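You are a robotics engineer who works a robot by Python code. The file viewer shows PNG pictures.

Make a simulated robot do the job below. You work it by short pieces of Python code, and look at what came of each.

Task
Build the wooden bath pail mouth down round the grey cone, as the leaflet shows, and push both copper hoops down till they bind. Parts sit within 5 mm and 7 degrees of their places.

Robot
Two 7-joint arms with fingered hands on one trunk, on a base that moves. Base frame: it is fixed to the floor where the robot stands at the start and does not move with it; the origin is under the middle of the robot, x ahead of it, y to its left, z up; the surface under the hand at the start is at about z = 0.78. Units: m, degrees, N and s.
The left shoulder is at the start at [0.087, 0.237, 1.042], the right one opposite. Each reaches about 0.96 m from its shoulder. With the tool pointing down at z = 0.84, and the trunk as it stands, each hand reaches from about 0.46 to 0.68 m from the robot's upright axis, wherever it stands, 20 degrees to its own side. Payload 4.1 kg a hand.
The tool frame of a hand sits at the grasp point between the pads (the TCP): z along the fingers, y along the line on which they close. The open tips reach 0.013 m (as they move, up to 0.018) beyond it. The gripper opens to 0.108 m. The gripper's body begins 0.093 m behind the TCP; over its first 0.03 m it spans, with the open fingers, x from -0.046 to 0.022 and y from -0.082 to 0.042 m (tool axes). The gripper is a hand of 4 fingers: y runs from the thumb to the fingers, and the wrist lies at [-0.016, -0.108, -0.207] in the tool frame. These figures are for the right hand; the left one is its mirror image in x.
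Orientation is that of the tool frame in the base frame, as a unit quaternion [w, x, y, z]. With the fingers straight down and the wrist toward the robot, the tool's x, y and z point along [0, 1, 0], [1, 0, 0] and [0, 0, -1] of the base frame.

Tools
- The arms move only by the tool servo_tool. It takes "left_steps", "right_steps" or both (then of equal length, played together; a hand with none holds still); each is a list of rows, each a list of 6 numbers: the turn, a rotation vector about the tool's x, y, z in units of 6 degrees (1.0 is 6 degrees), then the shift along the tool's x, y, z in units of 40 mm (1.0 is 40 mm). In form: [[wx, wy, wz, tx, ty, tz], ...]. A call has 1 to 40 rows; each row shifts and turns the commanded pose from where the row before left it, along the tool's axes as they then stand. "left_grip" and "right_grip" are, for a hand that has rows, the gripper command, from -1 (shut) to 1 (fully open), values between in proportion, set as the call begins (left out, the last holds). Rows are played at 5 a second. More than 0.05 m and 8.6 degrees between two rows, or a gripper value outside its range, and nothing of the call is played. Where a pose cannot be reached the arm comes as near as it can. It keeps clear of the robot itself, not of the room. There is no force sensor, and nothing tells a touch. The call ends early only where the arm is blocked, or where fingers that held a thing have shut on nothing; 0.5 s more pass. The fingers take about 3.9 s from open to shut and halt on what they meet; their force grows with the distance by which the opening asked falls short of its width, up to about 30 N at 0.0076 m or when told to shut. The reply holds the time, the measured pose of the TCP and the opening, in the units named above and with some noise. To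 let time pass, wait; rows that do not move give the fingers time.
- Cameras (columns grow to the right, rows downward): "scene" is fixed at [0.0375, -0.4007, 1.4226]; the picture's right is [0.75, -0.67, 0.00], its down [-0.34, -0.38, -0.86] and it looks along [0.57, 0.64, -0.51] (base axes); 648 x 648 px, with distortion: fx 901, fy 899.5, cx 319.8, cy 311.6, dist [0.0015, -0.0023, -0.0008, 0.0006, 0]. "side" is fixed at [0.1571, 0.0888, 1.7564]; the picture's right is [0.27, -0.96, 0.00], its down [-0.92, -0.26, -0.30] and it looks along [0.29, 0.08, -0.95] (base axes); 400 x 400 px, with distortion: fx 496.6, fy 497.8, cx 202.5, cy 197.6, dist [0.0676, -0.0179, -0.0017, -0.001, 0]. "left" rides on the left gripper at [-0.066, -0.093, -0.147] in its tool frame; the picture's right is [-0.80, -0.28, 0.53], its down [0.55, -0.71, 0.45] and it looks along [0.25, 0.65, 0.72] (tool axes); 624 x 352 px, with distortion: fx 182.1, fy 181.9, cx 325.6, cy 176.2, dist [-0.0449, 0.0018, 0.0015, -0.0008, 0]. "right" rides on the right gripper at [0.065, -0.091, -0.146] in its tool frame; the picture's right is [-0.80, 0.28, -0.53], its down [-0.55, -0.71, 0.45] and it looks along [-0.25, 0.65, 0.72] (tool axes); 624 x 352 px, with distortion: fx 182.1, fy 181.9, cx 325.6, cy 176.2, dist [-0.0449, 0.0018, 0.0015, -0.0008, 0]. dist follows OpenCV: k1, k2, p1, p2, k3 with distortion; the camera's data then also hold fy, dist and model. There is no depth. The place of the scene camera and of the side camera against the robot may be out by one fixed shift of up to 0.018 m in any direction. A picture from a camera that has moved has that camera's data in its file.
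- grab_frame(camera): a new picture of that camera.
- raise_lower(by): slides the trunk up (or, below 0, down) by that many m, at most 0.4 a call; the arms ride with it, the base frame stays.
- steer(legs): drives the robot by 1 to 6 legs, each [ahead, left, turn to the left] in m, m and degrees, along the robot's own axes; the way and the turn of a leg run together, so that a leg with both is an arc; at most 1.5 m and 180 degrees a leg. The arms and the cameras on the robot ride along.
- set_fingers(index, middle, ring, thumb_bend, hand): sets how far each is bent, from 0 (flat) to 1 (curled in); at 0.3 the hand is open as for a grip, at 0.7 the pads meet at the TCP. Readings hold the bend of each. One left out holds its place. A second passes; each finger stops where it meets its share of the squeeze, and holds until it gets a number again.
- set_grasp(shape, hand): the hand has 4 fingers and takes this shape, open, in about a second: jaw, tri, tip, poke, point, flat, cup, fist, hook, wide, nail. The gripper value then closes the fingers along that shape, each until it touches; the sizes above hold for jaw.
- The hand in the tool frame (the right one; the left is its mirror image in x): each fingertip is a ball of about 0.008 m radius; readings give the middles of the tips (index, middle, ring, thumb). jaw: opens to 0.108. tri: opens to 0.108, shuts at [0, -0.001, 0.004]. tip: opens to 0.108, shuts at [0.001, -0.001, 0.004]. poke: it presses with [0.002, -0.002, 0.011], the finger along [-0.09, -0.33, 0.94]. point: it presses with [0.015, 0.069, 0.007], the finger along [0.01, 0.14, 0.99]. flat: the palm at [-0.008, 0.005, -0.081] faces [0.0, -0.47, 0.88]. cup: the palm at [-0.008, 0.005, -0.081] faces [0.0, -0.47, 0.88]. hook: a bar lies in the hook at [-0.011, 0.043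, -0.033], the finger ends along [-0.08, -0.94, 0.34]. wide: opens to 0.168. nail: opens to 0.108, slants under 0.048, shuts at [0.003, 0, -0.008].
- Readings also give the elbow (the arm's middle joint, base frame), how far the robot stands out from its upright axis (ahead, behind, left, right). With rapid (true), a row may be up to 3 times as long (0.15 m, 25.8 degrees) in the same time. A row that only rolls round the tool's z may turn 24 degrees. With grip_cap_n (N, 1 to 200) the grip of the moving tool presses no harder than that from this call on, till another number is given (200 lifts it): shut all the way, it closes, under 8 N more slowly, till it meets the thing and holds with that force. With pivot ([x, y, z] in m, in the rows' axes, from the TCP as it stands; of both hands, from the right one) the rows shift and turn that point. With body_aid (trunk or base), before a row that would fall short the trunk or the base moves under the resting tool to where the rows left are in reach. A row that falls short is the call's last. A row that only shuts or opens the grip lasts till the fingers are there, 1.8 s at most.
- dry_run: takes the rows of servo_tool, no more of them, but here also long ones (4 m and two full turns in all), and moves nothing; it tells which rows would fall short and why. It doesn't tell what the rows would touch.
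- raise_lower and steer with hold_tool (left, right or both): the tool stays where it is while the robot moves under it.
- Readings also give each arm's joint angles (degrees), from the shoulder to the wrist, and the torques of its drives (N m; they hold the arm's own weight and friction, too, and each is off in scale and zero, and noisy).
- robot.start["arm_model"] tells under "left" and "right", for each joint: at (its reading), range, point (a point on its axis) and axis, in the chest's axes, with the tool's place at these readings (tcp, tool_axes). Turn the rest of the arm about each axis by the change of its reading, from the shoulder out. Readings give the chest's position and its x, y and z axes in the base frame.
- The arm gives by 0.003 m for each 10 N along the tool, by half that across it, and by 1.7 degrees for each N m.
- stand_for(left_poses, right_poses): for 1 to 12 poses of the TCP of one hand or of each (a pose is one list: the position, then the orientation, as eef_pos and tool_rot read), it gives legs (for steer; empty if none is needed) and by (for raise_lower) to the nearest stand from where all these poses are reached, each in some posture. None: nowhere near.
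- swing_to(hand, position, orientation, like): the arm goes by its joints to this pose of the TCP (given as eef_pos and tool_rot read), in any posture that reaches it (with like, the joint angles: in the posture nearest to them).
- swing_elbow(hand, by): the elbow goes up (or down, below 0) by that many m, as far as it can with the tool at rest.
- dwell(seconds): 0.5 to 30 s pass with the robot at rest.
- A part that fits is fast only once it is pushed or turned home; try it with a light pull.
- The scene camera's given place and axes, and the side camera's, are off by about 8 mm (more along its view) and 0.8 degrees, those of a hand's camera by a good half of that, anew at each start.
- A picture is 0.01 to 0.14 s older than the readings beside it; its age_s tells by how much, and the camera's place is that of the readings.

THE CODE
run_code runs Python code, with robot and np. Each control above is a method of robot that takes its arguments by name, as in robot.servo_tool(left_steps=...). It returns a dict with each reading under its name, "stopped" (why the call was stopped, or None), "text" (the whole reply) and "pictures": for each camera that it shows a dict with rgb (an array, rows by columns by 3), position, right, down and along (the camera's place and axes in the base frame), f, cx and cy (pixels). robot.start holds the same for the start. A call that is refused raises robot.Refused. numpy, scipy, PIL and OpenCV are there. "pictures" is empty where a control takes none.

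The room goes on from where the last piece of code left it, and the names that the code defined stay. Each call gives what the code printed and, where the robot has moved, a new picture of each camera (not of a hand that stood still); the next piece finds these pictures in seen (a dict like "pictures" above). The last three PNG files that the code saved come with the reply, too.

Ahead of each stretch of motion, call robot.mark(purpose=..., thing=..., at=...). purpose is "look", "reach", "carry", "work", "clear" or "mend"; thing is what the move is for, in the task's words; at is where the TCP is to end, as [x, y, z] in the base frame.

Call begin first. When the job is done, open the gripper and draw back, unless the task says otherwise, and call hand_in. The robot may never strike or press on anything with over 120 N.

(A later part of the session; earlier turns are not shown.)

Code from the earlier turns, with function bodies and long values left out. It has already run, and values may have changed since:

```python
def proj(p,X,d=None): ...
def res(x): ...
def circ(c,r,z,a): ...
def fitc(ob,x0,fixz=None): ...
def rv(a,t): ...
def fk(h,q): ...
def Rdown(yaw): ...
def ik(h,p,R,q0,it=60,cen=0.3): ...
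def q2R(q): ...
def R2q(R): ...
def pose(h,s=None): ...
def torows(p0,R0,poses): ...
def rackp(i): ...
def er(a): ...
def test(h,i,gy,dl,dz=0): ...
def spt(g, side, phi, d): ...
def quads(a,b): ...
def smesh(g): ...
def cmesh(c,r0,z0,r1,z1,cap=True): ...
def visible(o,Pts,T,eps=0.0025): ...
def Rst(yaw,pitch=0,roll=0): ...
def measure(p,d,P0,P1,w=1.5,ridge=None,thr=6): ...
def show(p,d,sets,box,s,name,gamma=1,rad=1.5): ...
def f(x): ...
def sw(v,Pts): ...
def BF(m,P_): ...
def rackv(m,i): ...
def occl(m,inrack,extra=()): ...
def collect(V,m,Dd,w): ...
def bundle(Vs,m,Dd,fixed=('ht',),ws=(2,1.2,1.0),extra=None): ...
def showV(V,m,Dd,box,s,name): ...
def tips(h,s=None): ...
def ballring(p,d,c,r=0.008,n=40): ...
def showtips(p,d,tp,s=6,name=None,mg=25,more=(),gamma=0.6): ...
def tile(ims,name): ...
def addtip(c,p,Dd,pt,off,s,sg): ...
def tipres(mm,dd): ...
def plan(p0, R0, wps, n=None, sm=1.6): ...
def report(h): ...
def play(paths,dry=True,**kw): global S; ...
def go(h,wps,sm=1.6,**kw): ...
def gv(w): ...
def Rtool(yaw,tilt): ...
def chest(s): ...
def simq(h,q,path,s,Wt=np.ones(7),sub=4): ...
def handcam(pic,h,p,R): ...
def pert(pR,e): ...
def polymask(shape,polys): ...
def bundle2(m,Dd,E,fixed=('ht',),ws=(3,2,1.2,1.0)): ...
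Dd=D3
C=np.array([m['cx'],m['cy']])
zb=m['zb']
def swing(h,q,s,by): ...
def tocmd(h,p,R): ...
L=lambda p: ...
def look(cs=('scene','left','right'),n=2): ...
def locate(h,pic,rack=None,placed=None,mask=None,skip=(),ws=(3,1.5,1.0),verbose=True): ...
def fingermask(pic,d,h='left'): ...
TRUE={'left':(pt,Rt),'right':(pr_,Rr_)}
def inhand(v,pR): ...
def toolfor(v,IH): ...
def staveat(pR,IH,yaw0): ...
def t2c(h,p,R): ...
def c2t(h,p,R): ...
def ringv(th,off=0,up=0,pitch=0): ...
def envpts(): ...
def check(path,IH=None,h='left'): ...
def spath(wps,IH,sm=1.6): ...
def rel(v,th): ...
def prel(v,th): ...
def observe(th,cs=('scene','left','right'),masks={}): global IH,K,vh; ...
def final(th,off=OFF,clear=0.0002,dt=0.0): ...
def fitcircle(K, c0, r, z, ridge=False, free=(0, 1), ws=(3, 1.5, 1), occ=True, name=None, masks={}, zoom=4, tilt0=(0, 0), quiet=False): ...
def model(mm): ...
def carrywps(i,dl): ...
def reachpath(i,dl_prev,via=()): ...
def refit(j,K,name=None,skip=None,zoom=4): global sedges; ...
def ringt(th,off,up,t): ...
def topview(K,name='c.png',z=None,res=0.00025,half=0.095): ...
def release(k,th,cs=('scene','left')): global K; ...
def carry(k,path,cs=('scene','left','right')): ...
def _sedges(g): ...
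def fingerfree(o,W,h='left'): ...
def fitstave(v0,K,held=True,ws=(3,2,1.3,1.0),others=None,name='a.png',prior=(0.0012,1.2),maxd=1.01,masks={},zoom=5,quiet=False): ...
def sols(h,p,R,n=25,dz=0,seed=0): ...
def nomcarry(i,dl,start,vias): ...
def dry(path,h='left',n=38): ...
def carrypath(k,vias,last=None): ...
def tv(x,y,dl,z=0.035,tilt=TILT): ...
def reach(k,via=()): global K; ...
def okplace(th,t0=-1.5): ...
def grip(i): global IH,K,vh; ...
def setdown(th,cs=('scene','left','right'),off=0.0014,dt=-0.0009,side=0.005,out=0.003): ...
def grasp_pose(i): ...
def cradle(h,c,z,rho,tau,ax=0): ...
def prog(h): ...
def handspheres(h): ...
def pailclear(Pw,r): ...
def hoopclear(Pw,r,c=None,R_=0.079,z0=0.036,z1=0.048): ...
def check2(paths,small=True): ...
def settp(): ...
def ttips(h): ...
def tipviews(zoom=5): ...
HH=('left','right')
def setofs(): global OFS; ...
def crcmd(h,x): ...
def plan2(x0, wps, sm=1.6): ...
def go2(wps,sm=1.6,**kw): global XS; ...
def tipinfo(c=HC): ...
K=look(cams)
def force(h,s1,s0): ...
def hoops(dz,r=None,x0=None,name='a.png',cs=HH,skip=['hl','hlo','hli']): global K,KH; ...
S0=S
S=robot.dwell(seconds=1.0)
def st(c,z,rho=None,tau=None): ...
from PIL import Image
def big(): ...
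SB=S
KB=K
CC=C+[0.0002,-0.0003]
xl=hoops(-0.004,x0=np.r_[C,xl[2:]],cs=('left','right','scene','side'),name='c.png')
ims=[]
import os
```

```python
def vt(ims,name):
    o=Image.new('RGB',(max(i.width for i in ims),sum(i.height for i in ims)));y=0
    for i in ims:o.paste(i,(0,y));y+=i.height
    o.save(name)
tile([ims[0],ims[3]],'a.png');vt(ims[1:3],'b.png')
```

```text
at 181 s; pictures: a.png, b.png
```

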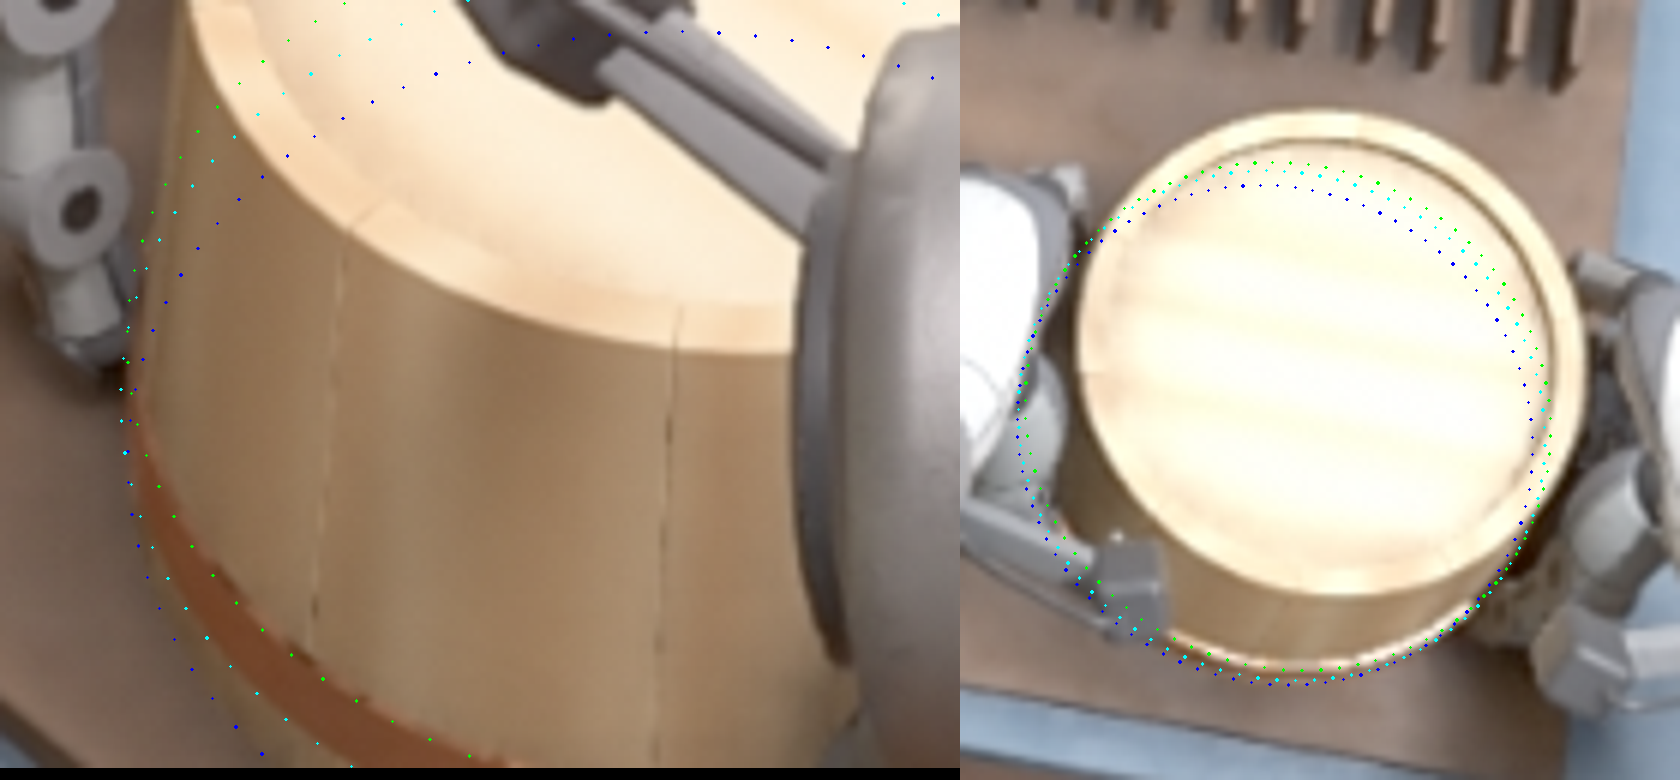

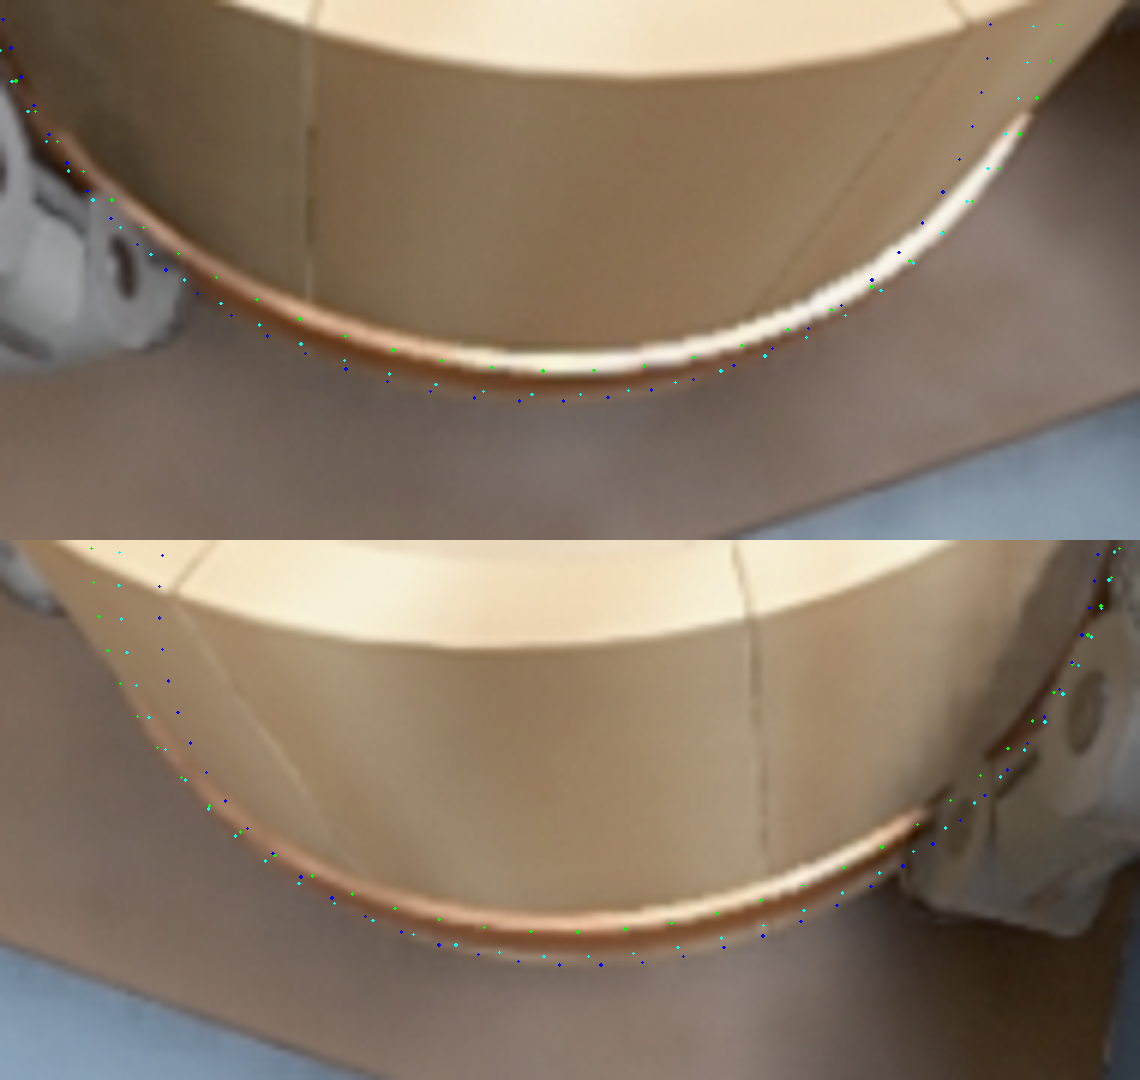

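```python
SC=S;KC=K
go2([(st(CC,0.015,0.079),0.0015)],1.4)
def hz(r,z,cs=('left','right','scene'),skip=['hl','hlo','hli']):
    global K
    K=look(('left','right','scene','side'))
    for h in HH: TRUE[h]=locate(h,K[h],skip=skip)
    for c_ in [(c,) for c in cs]+[cs]:
        x=fitcircle({c:K[c] for c in c_},C,r,zb+z,True,(3,),quiet=True);print(c_,round((x[3]-zb)*1e3,1))
    tipinfo(C)
hz(0.083,0.025)
for h in HH: print(h,force(h,S,S0),force(h,S,SC))
big()
```

```text
left t 182.1 stop None p [0.425  0.0565 0.8128] err mm [-2.4  6.8  0.6] deg [0.49 0.1  0.28] w 0.0814 
  q [102.2, 40.1, -110.6, 122.0, 39.1, -59.3, 143.4] tips [[0.0042, 0.0513, 0.0028], [0.0083, -0.0045, -0.0522], [0.0271, -0.0074, -0.0602], [0.0064, -0.0517, 0.0016]] chest [-0.1764, 0.1009, 1.0347]
right t 182.1 stop None p [ 0.4398 -0.0838  0.8121] err mm [ -0.1 -10.4   3.6] deg [-0.24  0.17 -0.4 ] w 0.0856 
  q [40.6, 54.0, -24.2, 106.1, -119.6, 73.1, -133.6] tips [[-0.0044, 0.0516, 0.0033], [-0.0086, -0.0032, -0.0612], [-0.0272, -0.0057, -0.0687], [-0.0067, -0.0526, 0.0026]] chest [-0.1764, 0.1009, 1.0347]
torques [20.98, -5.42, 13.04, 1.43, -3.0, 3.51, 0.93] [17.8, -1.63, 3.57, 8.65, 4.3, -2.63, 1.18]
locate left 81 0.1 vs reading mm [1.  0.  0.6] sd [0.1 0.2 0.1] vs cmd mm [-1.4  6.9  1.2] deg [0.66 0.11 0.21]
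locate right 118 0.14 vs reading mm [-0.3  1.9  1.5] sd [0.2 0.2 0.2] vs cmd mm [-0.4 -8.5  5.1] deg [-0.16  0.2  -0.41]
('left',) 23.4
('right',) 25.4
('scene',) 24.5
('left', 'right', 'scene') 24.5
left r [0.0902 0.0913] z [0.0175 0.0183] az [ 58.1308 127.3192]
right r [0.0884 0.0909] z [0.0167 0.0178] az [ -57.5128 -128.6098]
left [  5.5 -21.5  -3.8] [ 0.9 -0.6 -4.8]
right [-5.6 19.5 -3.6] [-0.6  0.5 -5. ]
at 182 s; pictures: scene, side, a.png, b.png
```

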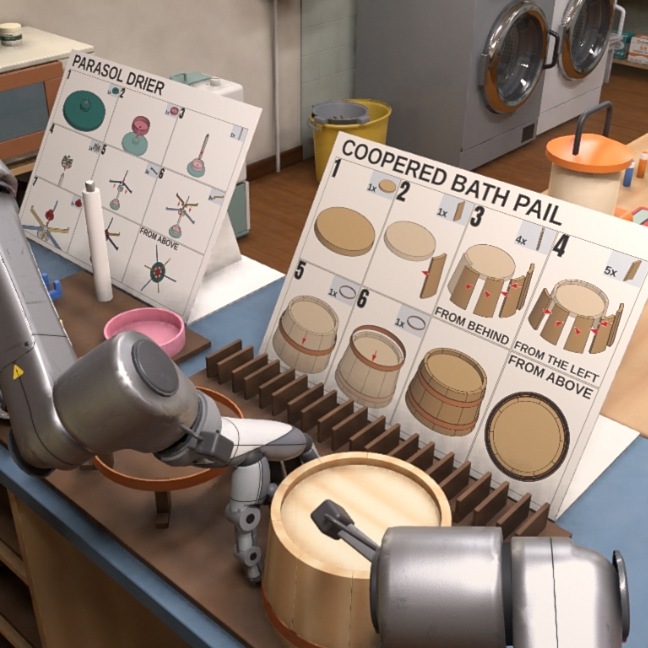

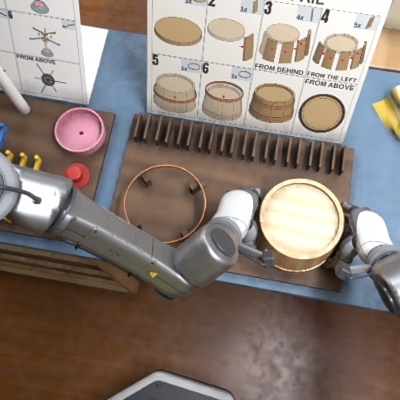

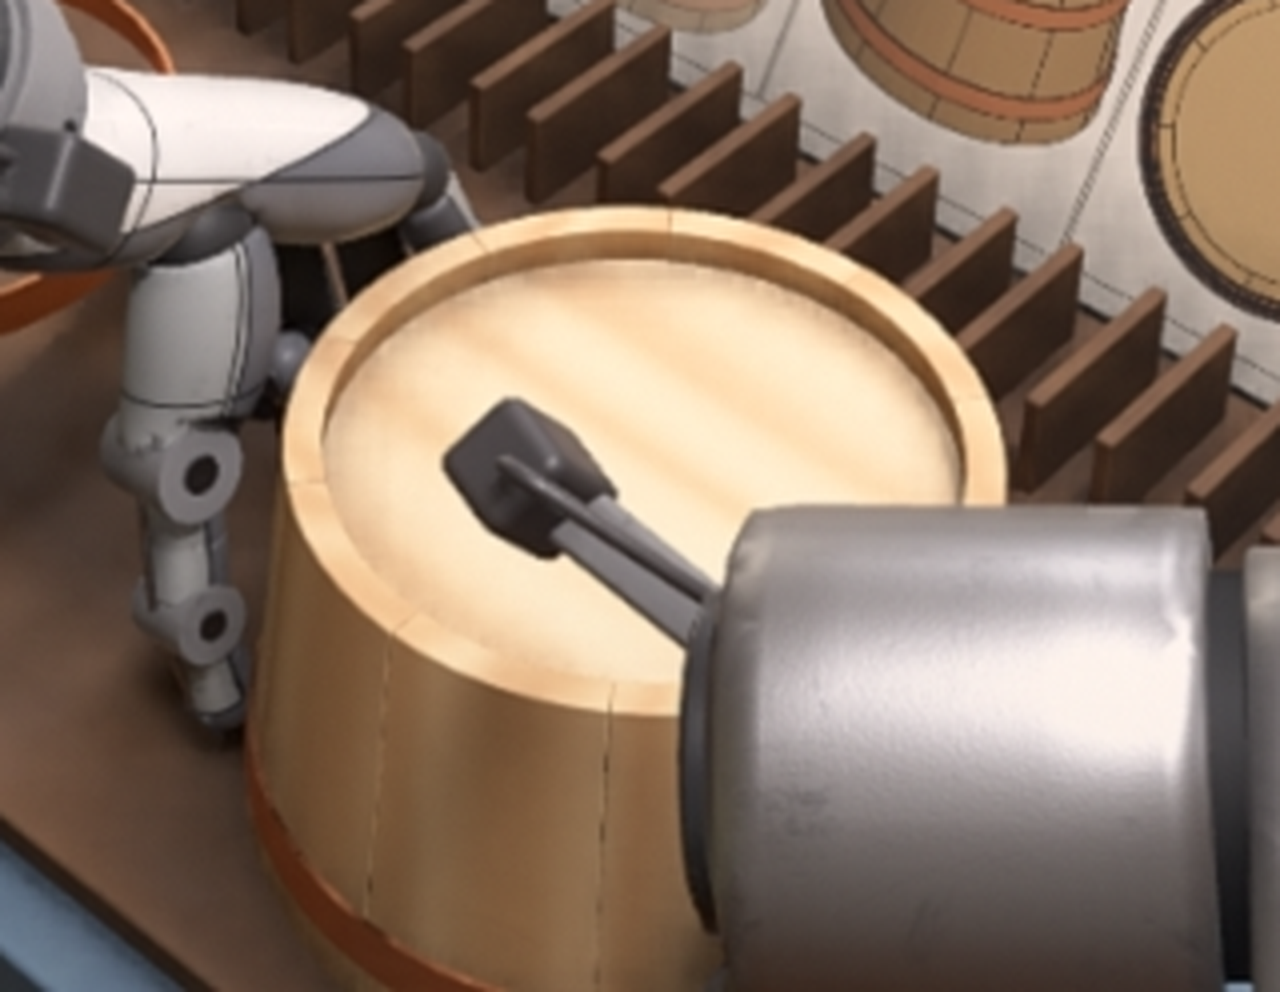

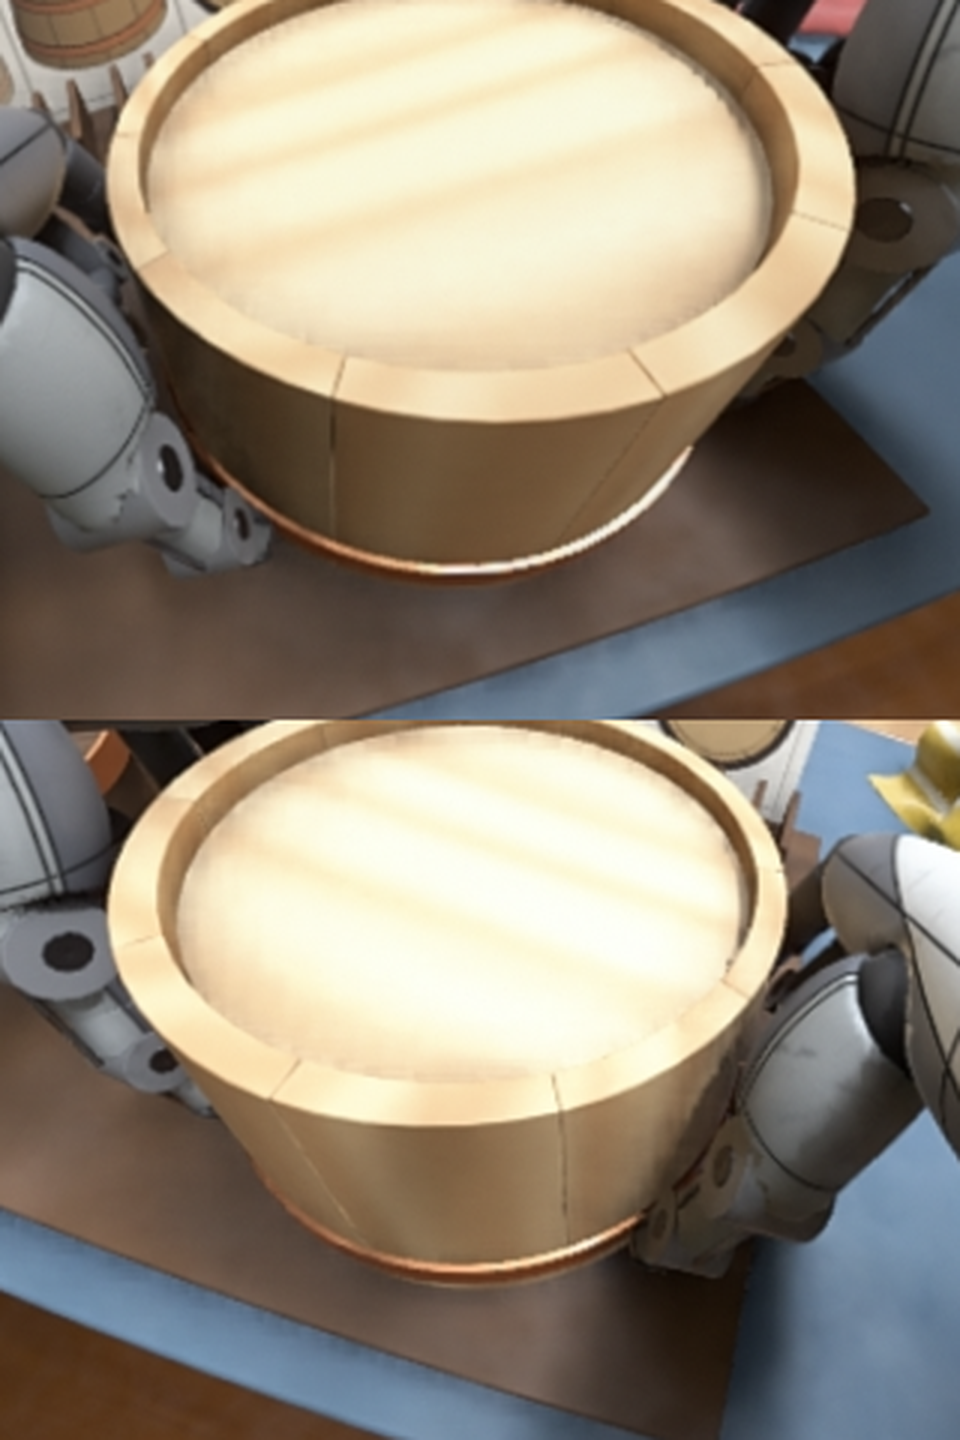

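```python
SD=S;KD=K
go2([(st(CC+[0.001,0],0.0075,0.0775),0.002)],1.4)
hz(0.083,0.024)
for h in HH: print(h,force(h,S,S0),force(h,S,SC))
big()
```

```text
left t 183.7 stop None p [0.4278 0.0545 0.8074] err mm [-0.8  6.7  2.7] deg [ 0.42 -0.01  0.13] w 0.0839 
  q [101.4, 39.7, -110.5, 121.4, 38.4, -59.3, 143.4] tips [[0.0049, 0.0518, 0.0029], [0.009, -0.0037, -0.0591], [0.0267, -0.0068, -0.0685], [0.0057, -0.0543, 0.0021]] chest [-0.1777, 0.1008, 1.0339]
right t 183.7 stop None p [ 0.4419 -0.0806  0.8057] err mm [ 1.2 -9.1  4.7] deg [-0.16  0.22 -0.23] w 0.0875 
  q [40.3, 53.5, -24.8, 105.6, -120.1, 72.6, -133.7] tips [[-0.0045, 0.0529, 0.0029], [-0.0086, -0.0032, -0.0612], [-0.0272, -0.0057, -0.0687], [-0.0062, -0.0552, 0.0027]] chest [-0.1777, 0.1008, 1.0339]
torques [19.08, -4.73, 10.54, 1.19, -2.27, 3.16, 0.75] [19.45, -2.04, 4.24, 8.16, 3.88, -3.28, 1.24]
locate left 76 0.1 vs reading mm [-0.9  0.4  1.2] sd [0.2 0.2 0.2] vs cmd mm [-1.7  7.2  3.9] deg [0.46 0.05 0.15]
locate right 117 0.16 vs reading mm [-2.1  0.8  0.4] sd [0.2 0.2 0.2] vs cmd mm [-0.9 -8.3  5.2] deg [-0.16  0.36 -0.37]
('left',) 23.3
('right',) 25.6
('scene',) 24.3
('left', 'right', 'scene') 24.3
left r [0.0899 0.0903] z [0.0124 0.0132] az [ 57.1024 129.2314]
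right r [0.0879 0.0902] z [0.0094 0.0107] az [ -55.9172 -130.6948]
left [  6.2 -19.3  -7.5] [ 1.4  1.7 -8.5]
right [-2.1 20.5 -3. ] [ 2.8  1.6 -4.5]
at 184 s; pictures: scene, right, left, side, a.png, b.png
```

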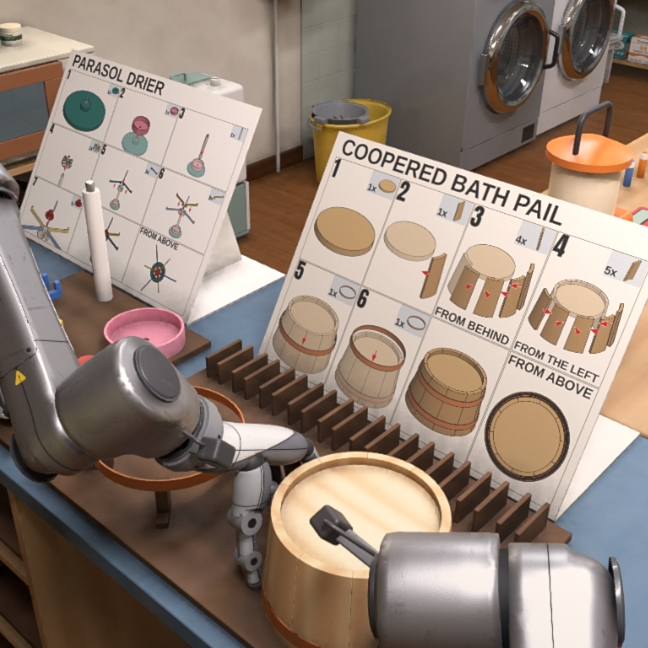

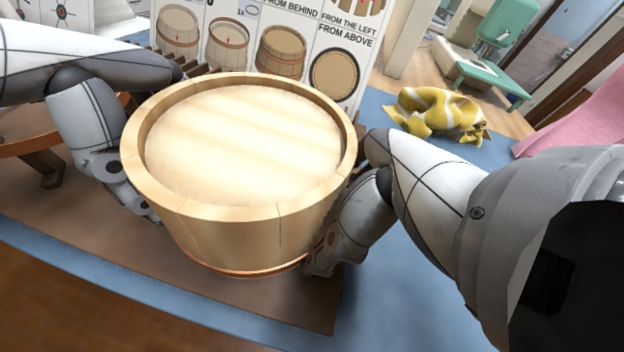

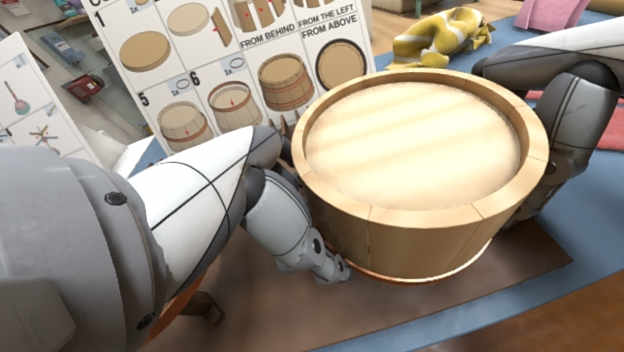

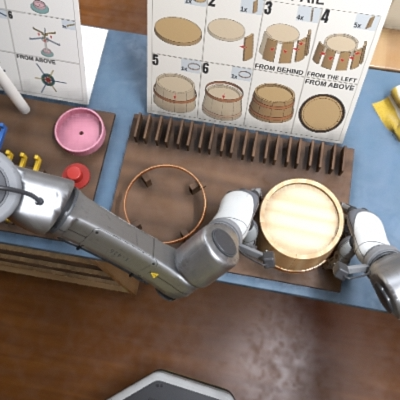

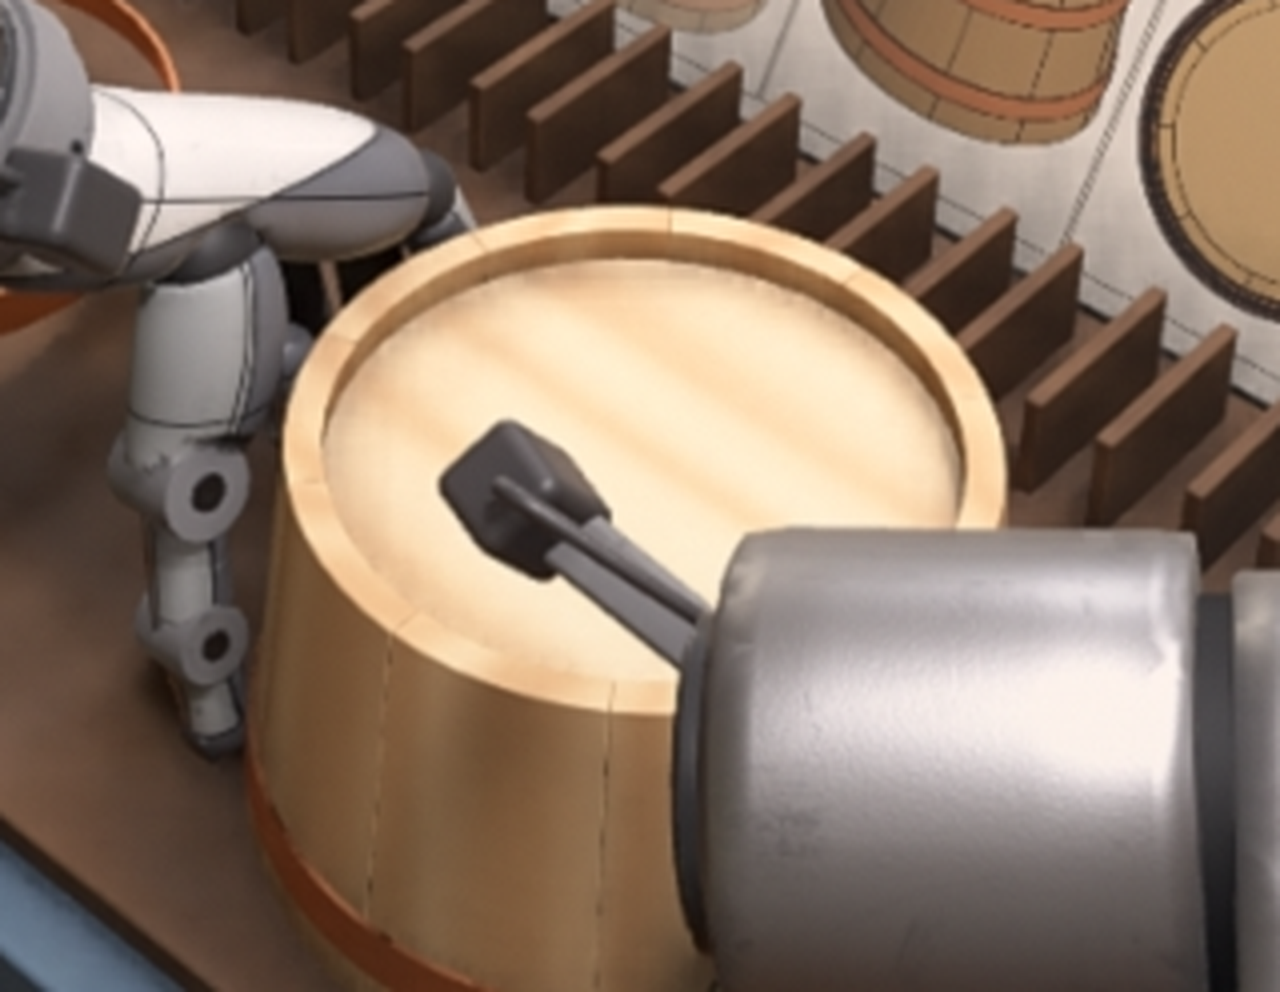

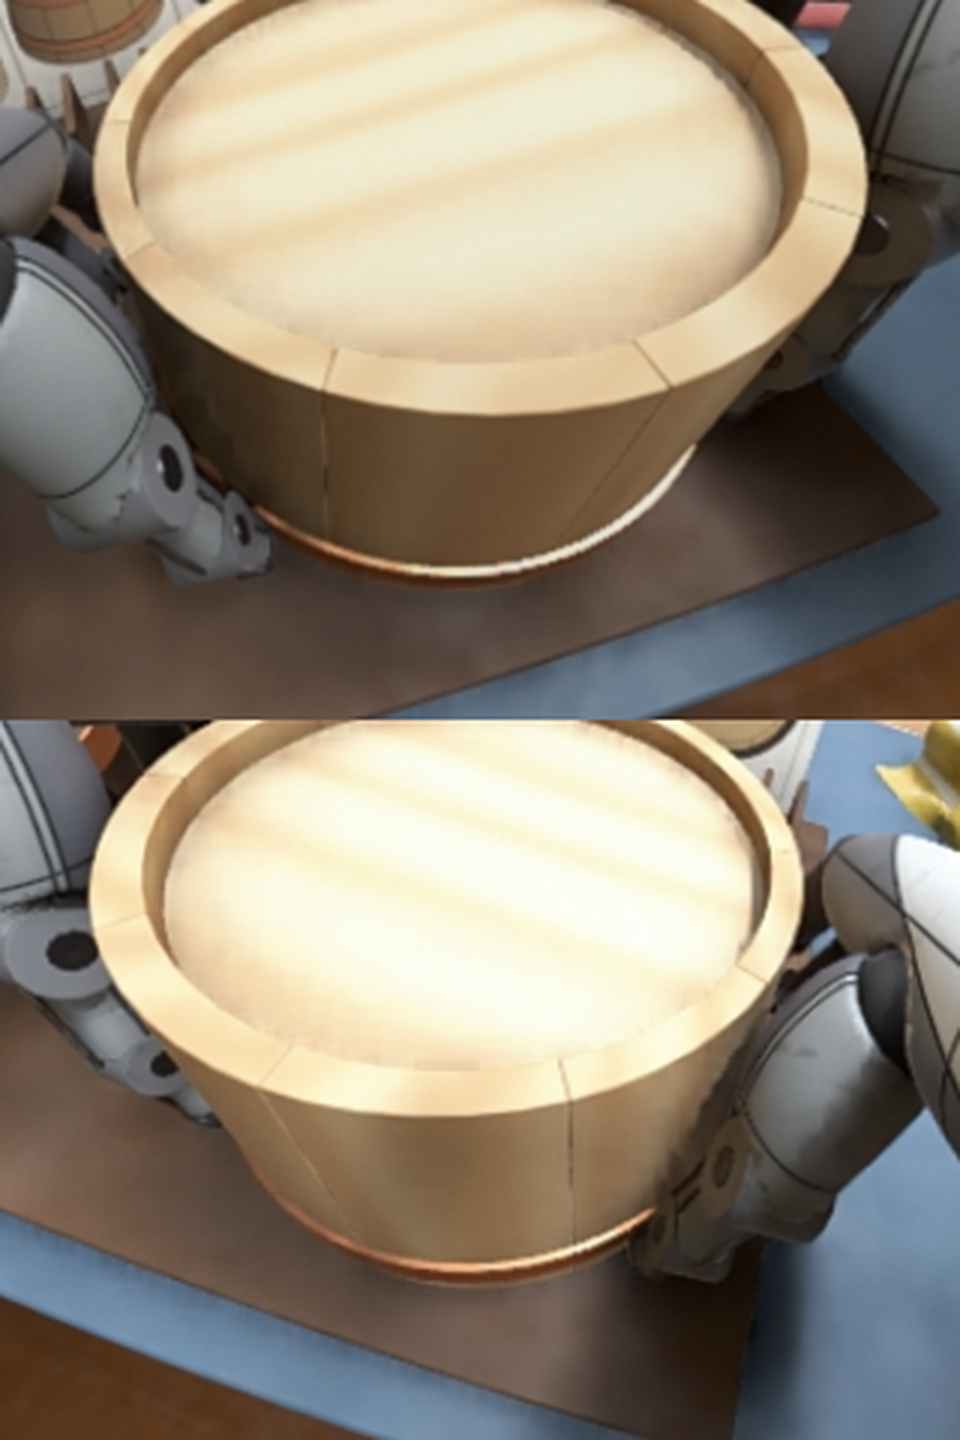

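```python
SE=S;KE=K
robot.mark(purpose='work',thing='large copper hoop',at=[float(v) for v in crcmd('left',st(CC,0.016,0.0815))[0]])
go2([(st(CC+[0.0005,0],0.0125,0.0815),0.002),(st(CC+[0.0005,0],0.016,0.0815),0.0015)],1.4)
hz(0.083,0.0255)
for h in HH: print(h,force(h,S,S0),force(h,S,SC))
def rim(KK,cs=('scene',)):
    x=fitcircle({c:KK[c] for c in cs},C,0.0745,zb+0.1,False,(3,),quiet=True);return round((x[3]-zb)*1e3,1)
print('rim',[[rim(k,(c,)) for c in ('scene','left','right')] for k in (KD,KE,K)])
big()
```

```text
left t 185.3 stop None p [0.4265 0.0547 0.8094] err mm [-1.   1.9 -3.8] deg [0.24 0.05 0.53] w 0.0834 
  q [101.5, 40.1, -110.3, 122.1, 38.4, -59.9, 143.6] tips [[0.0049, 0.0518, 0.0029], [0.0093, -0.0029, -0.061], [0.0273, -0.0058, -0.0693], [0.0057, -0.0543, 0.0021]] chest [-0.173, 0.0994, 1.0335]
right t 185.3 stop None p [ 0.4431 -0.0814  0.8074] err mm [ 2.4 -4.9 -2.1] deg [ 0.17  0.27 -0.47] w 0.0876 
  q [39.9, 53.2, -23.7, 106.1, -120.2, 73.3, -133.8] tips [[-0.004, 0.0515, 0.0029], [-0.0086, -0.0032, -0.0612], [-0.0272, -0.0057, -0.0687], [-0.0062, -0.0552, 0.0027]] chest [-0.173, 0.0994, 1.0335]
torques [22.7, 1.85, 11.54, 0.38, -2.71, 1.49, 0.44] [23.4, 4.56, 9.44, 6.65, 2.67, -3.07, 0.97]
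locate left 74 0.1 vs reading mm [-0.1  0.4  0.6] sd [0.2 0.2 0.2] vs cmd mm [-1.1  2.3 -3.2] deg [0.3  0.01 0.49]
locate right 121 0.11 vs reading mm [-2.5  0.1  0.9] sd [0.2 0.2 0.2] vs cmd mm [-0.1 -4.8 -1.2] deg [ 0.19  0.31 -0.46]
('left',) 25.5
('right',) 26.5
('scene',) 27.6
('left', 'right', 'scene') 26.3
left r [0.0901 0.0905] z [0.0138 0.0145] az [ 57.524  129.5011]
right r [0.0884 0.0909] z [0.0118 0.0128] az [ -56.7128 -129.7759]
left [ 2.5 -8.6  4.9] [-2.2 12.4  4. ]
right [-2.5  8.8  7.3] [  2.4 -10.2   5.7]
rim [[np.float64(99.8), np.float64(99.8), np.float64(100.0)], [np.float64(100.0), np.float64(99.7), np.float64(100.0)], [np.float64(101.1), np.float64(100.8), np.float64(100.7)]]
at 185 s; pictures: scene, side, a.png, b.png
```

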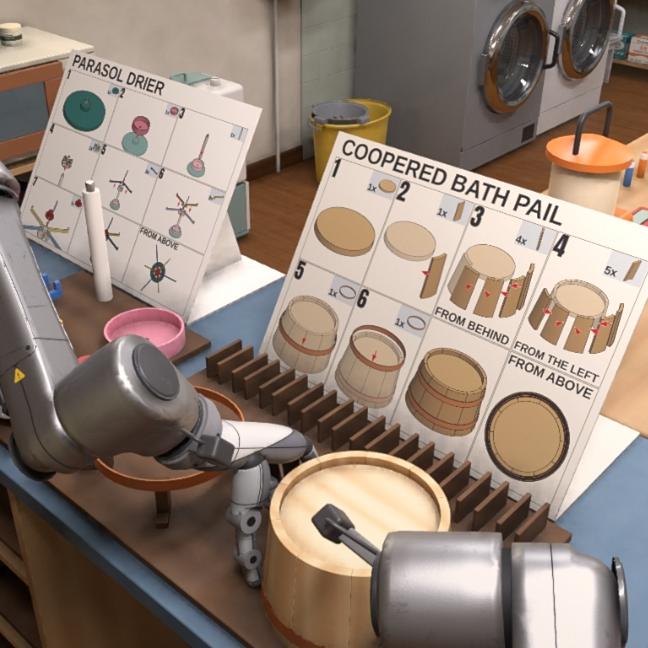

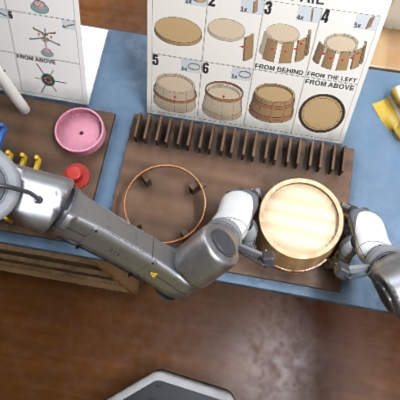

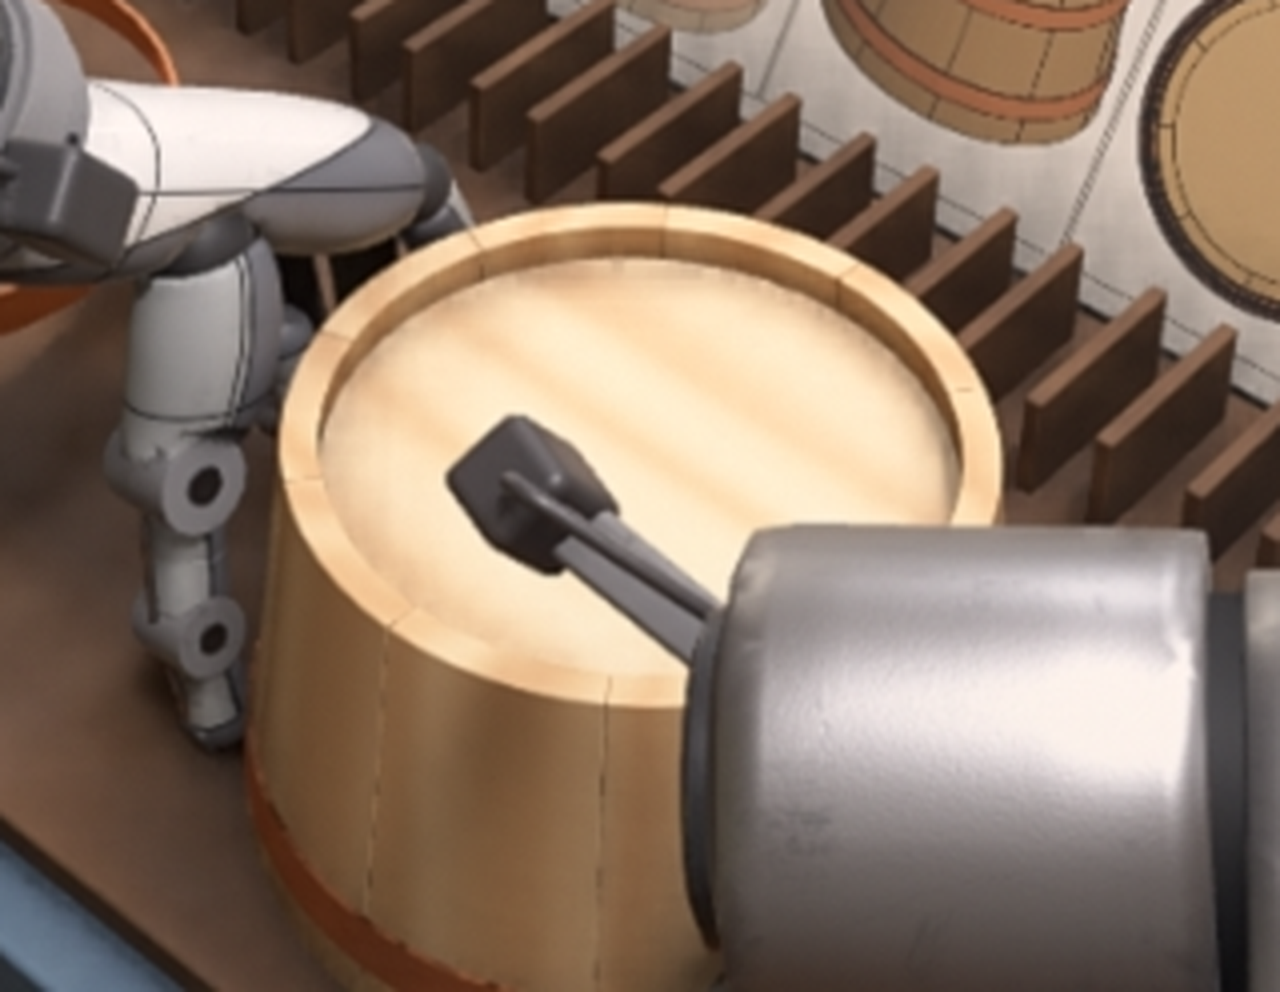

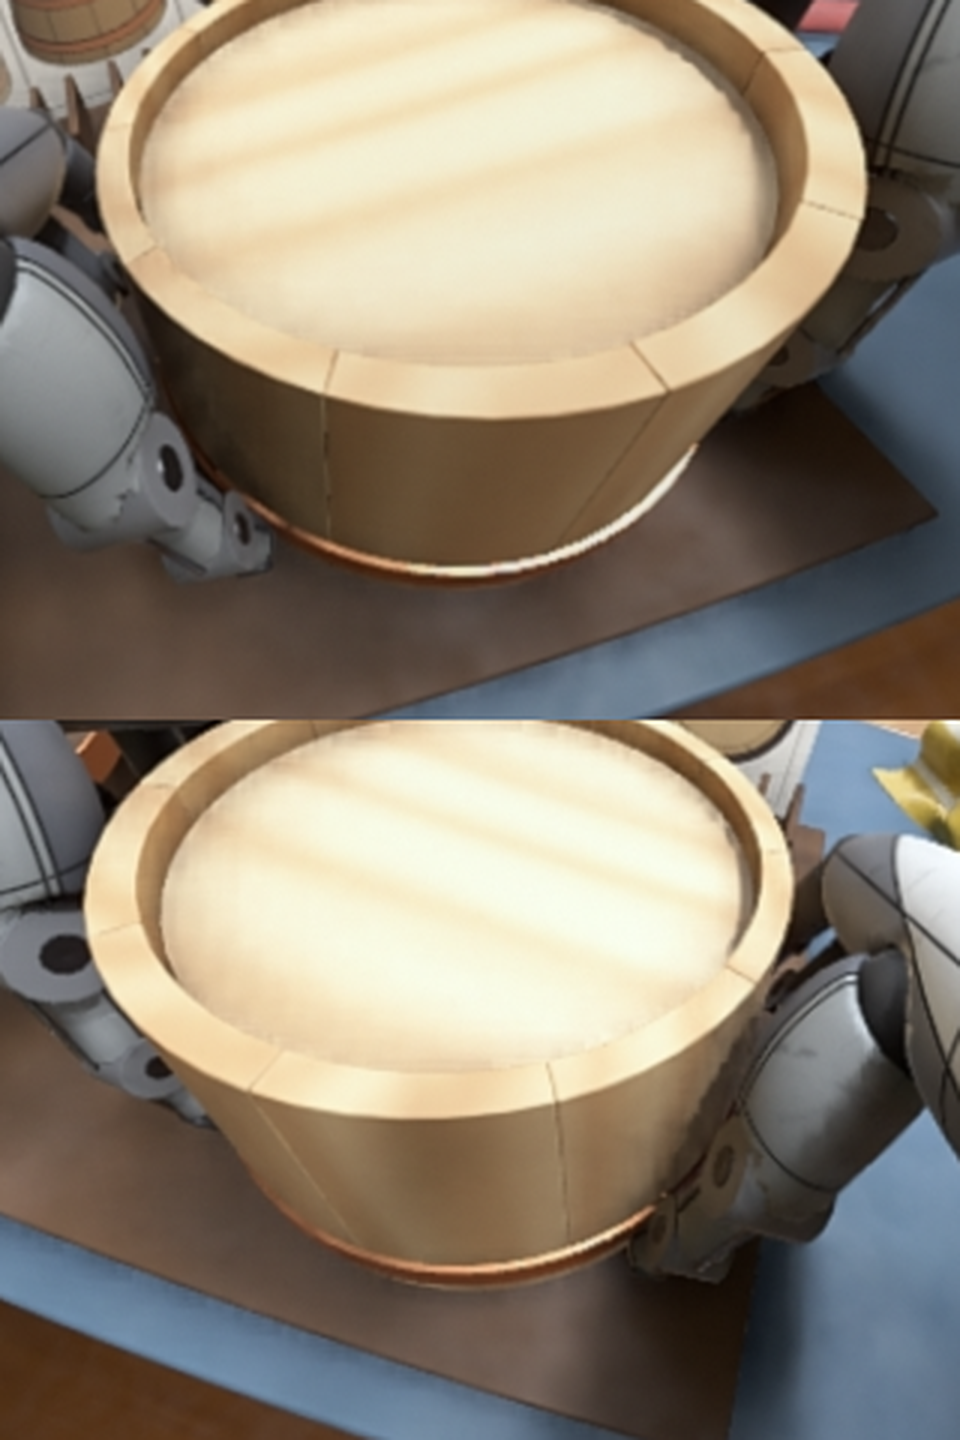

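```python
from scipy.ndimage import map_coordinates, gaussian_filter
def unwrap(pic,c,az,zs,rf,cen=C,ch=None):
    A_,Z_=np.meshgrid(np.radians(az),zs);R_=rf(Z_);W=np.c_[(cen[0]+R_*np.cos(A_)).ravel(),(cen[1]+R_*np.sin(A_)).ravel(),zb+Z_.ravel()]
    uv=proj(pic,W,Dd[c]);im=pic['rgb'].astype(float)
    return np.stack([map_coordinates(im[...,k],[uv[:,1],uv[:,0]],order=3,mode='constant') for k in range(3)],1).reshape(len(zs),len(az),3)
az=np.arange(140,260,0.25);zs=np.arange(0.11,-0.01,-0.00025)
U=[unwrap(k['scene'],'scene',az,zs,lambda z:0.0845-0.1*z) for k in (KC,KD,KE,K)]
Image.fromarray(np.clip(np.vstack([np.hstack(U[:2]),np.hstack(U[2:])])*1.3,0,255).astype('uint8')).save('a.png')
def cross(u,z0,z1,f):
    i=(zs<=z1)&(zs>=z0);v=f(u[i]).mean(1);lo,hi=v[:4].mean(),v[-4:].mean();t=np.clip((v-lo)/(hi-lo),0,1);return (z0+(z1-z0)*t.mean())*1e3
red=lambda u:(u[...,0]-u[...,1])/(u[...,0]+u[...,1]+1);lum=lambda u:u.mean(-1)
for a0,a1 in ((160,175),(175,190),(190,200)):
    j=(az>=a0)&(az<a1);print(a0,a1)
    for u in U: print('  rim %.2f top %.2f bottom %.2f'%(cross(u[:,j],0.095,0.105,lum),cross(u[:,j],0.018,0.032,red),cross(u[:,j],0.003,0.017,red)))
```

```text
160 175
  rim 99.90 top 23.49 bottom 9.61
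  rim 99.92 top 22.87 bottom 9.00
  rim 100.17 top 22.44 bottom 8.76
  rim 99.89 top 22.89 bottom 9.26
175 190
  rim 99.59 top 23.60 bottom 9.55
  rim 99.57 top 22.74 bottom 9.08
  rim 99.79 top 22.32 bottom 8.86
  rim 100.25 top 23.40 bottom 9.42
190 200
  rim 99.58 top 23.67 bottom 13.04
  rim 99.57 top 22.94 bottom 13.02
  rim 99.73 top 22.67 bottom 12.99
  rim 100.56 top 23.73 bottom 13.09
at 185 s; pictures: a.png
```

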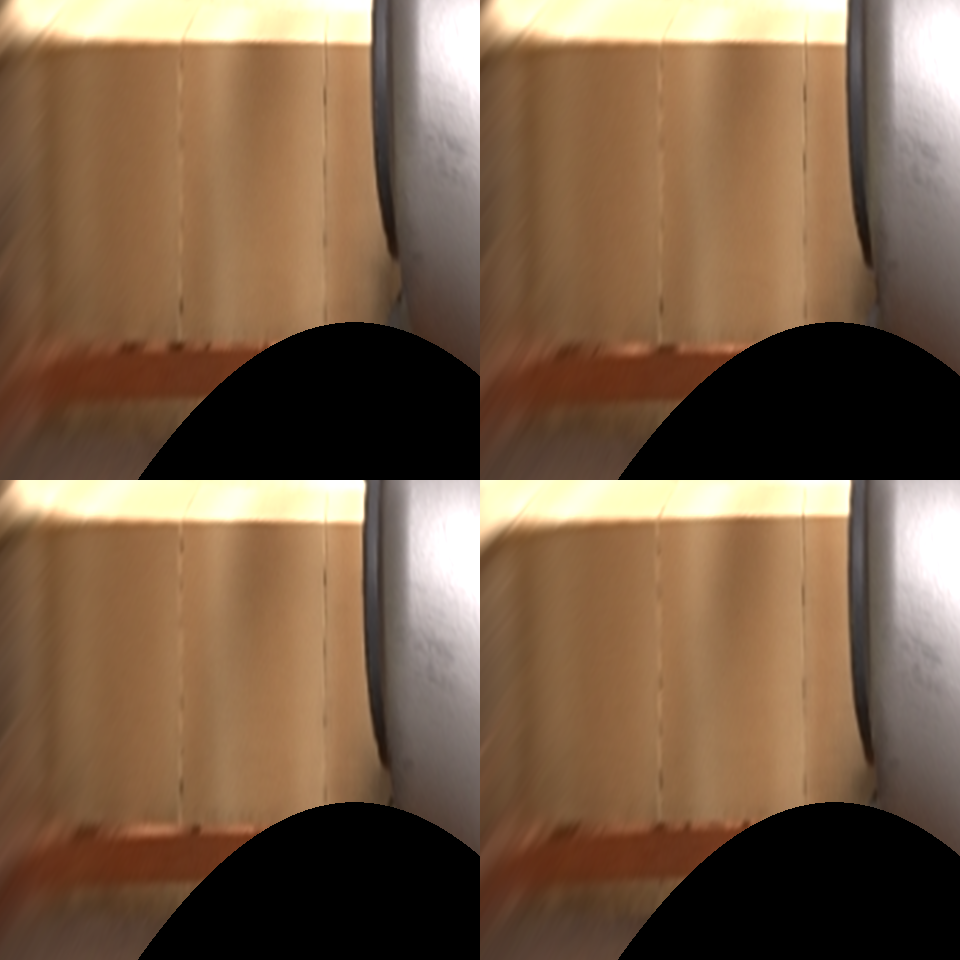

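```python
import cv2
for k,nm in ((KC,'C'),(KD,'D'),(KE,'E'),(K,'pull')):
    x=fitcircle(k,C,0.0745,zb+0.1,False,(0,1,2,3,4,5),quiet=True);print(nm,((x[:4]-[*C,0,zb])*1e3).round(2),x[4:].round(2))
def flow(a,b,box):
    x0,y0,x1,y1=box;f=lambda p:(lambda g:gaussian_filter(g,1.0)-gaussian_filter(g,8))(np.log(p['rgb'].astype(float)[y0:y1,x0:x1,2]+1)).astype('float32')
    w=np.eye(2,3,dtype='float32')
    try: cc,w=cv2.findTransformECC(f(a),f(b),w,cv2.MOTION_TRANSLATION,(3,200,1e-7),None,1)
    except Exception as e: return None
    return round(cc,2),w[:,2].round(2)
for nm,box in (('disc',(352,475,425,520)),('rim back',(330,446,400,462)),('rim front',(290,548,365,590)),('rack',(230,350,300,410))):
    print(nm,flow(KE['scene'],K['scene'],box),flow(KD['scene'],KE['scene'],box))
ims=[Image.fromarray(k['scene']['rgb'][440:530,290:460].astype('uint8')).resize((1360,720),Image.LANCZOS) for k in (KE,K)];vt(ims,'a.png')
```

```text
C [ 0.26 -0.23 74.81 99.59] [ 0.2  -0.01]
D [ 0.2  -0.12 74.75 99.71] [0.17 0.05]
E [ 0.32  0.05 74.74 99.7 ] [0.14 0.07]
pull [  0.04   0.6   74.7  100.65] [-0.48 -0.06]
disc (1.0, array([ 0.07, -0.03], dtype=float32)) (1.0, array([0.14, 0.  ], dtype=float32))
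rim back (0.99, array([ 0.4 , -0.69], dtype=float32)) (1.0, array([ 0.11, -0.11], dtype=float32))
rim front (0.95, array([ 0.41, -1.25], dtype=float32)) (0.85, array([-0.95, -0.36], dtype=float32))
rack (1.0, array([-0.01,  0.  ], dtype=float32)) (1.0, array([ 0.02, -0.01], dtype=float32))
at 185 s; pictures: a.png
```

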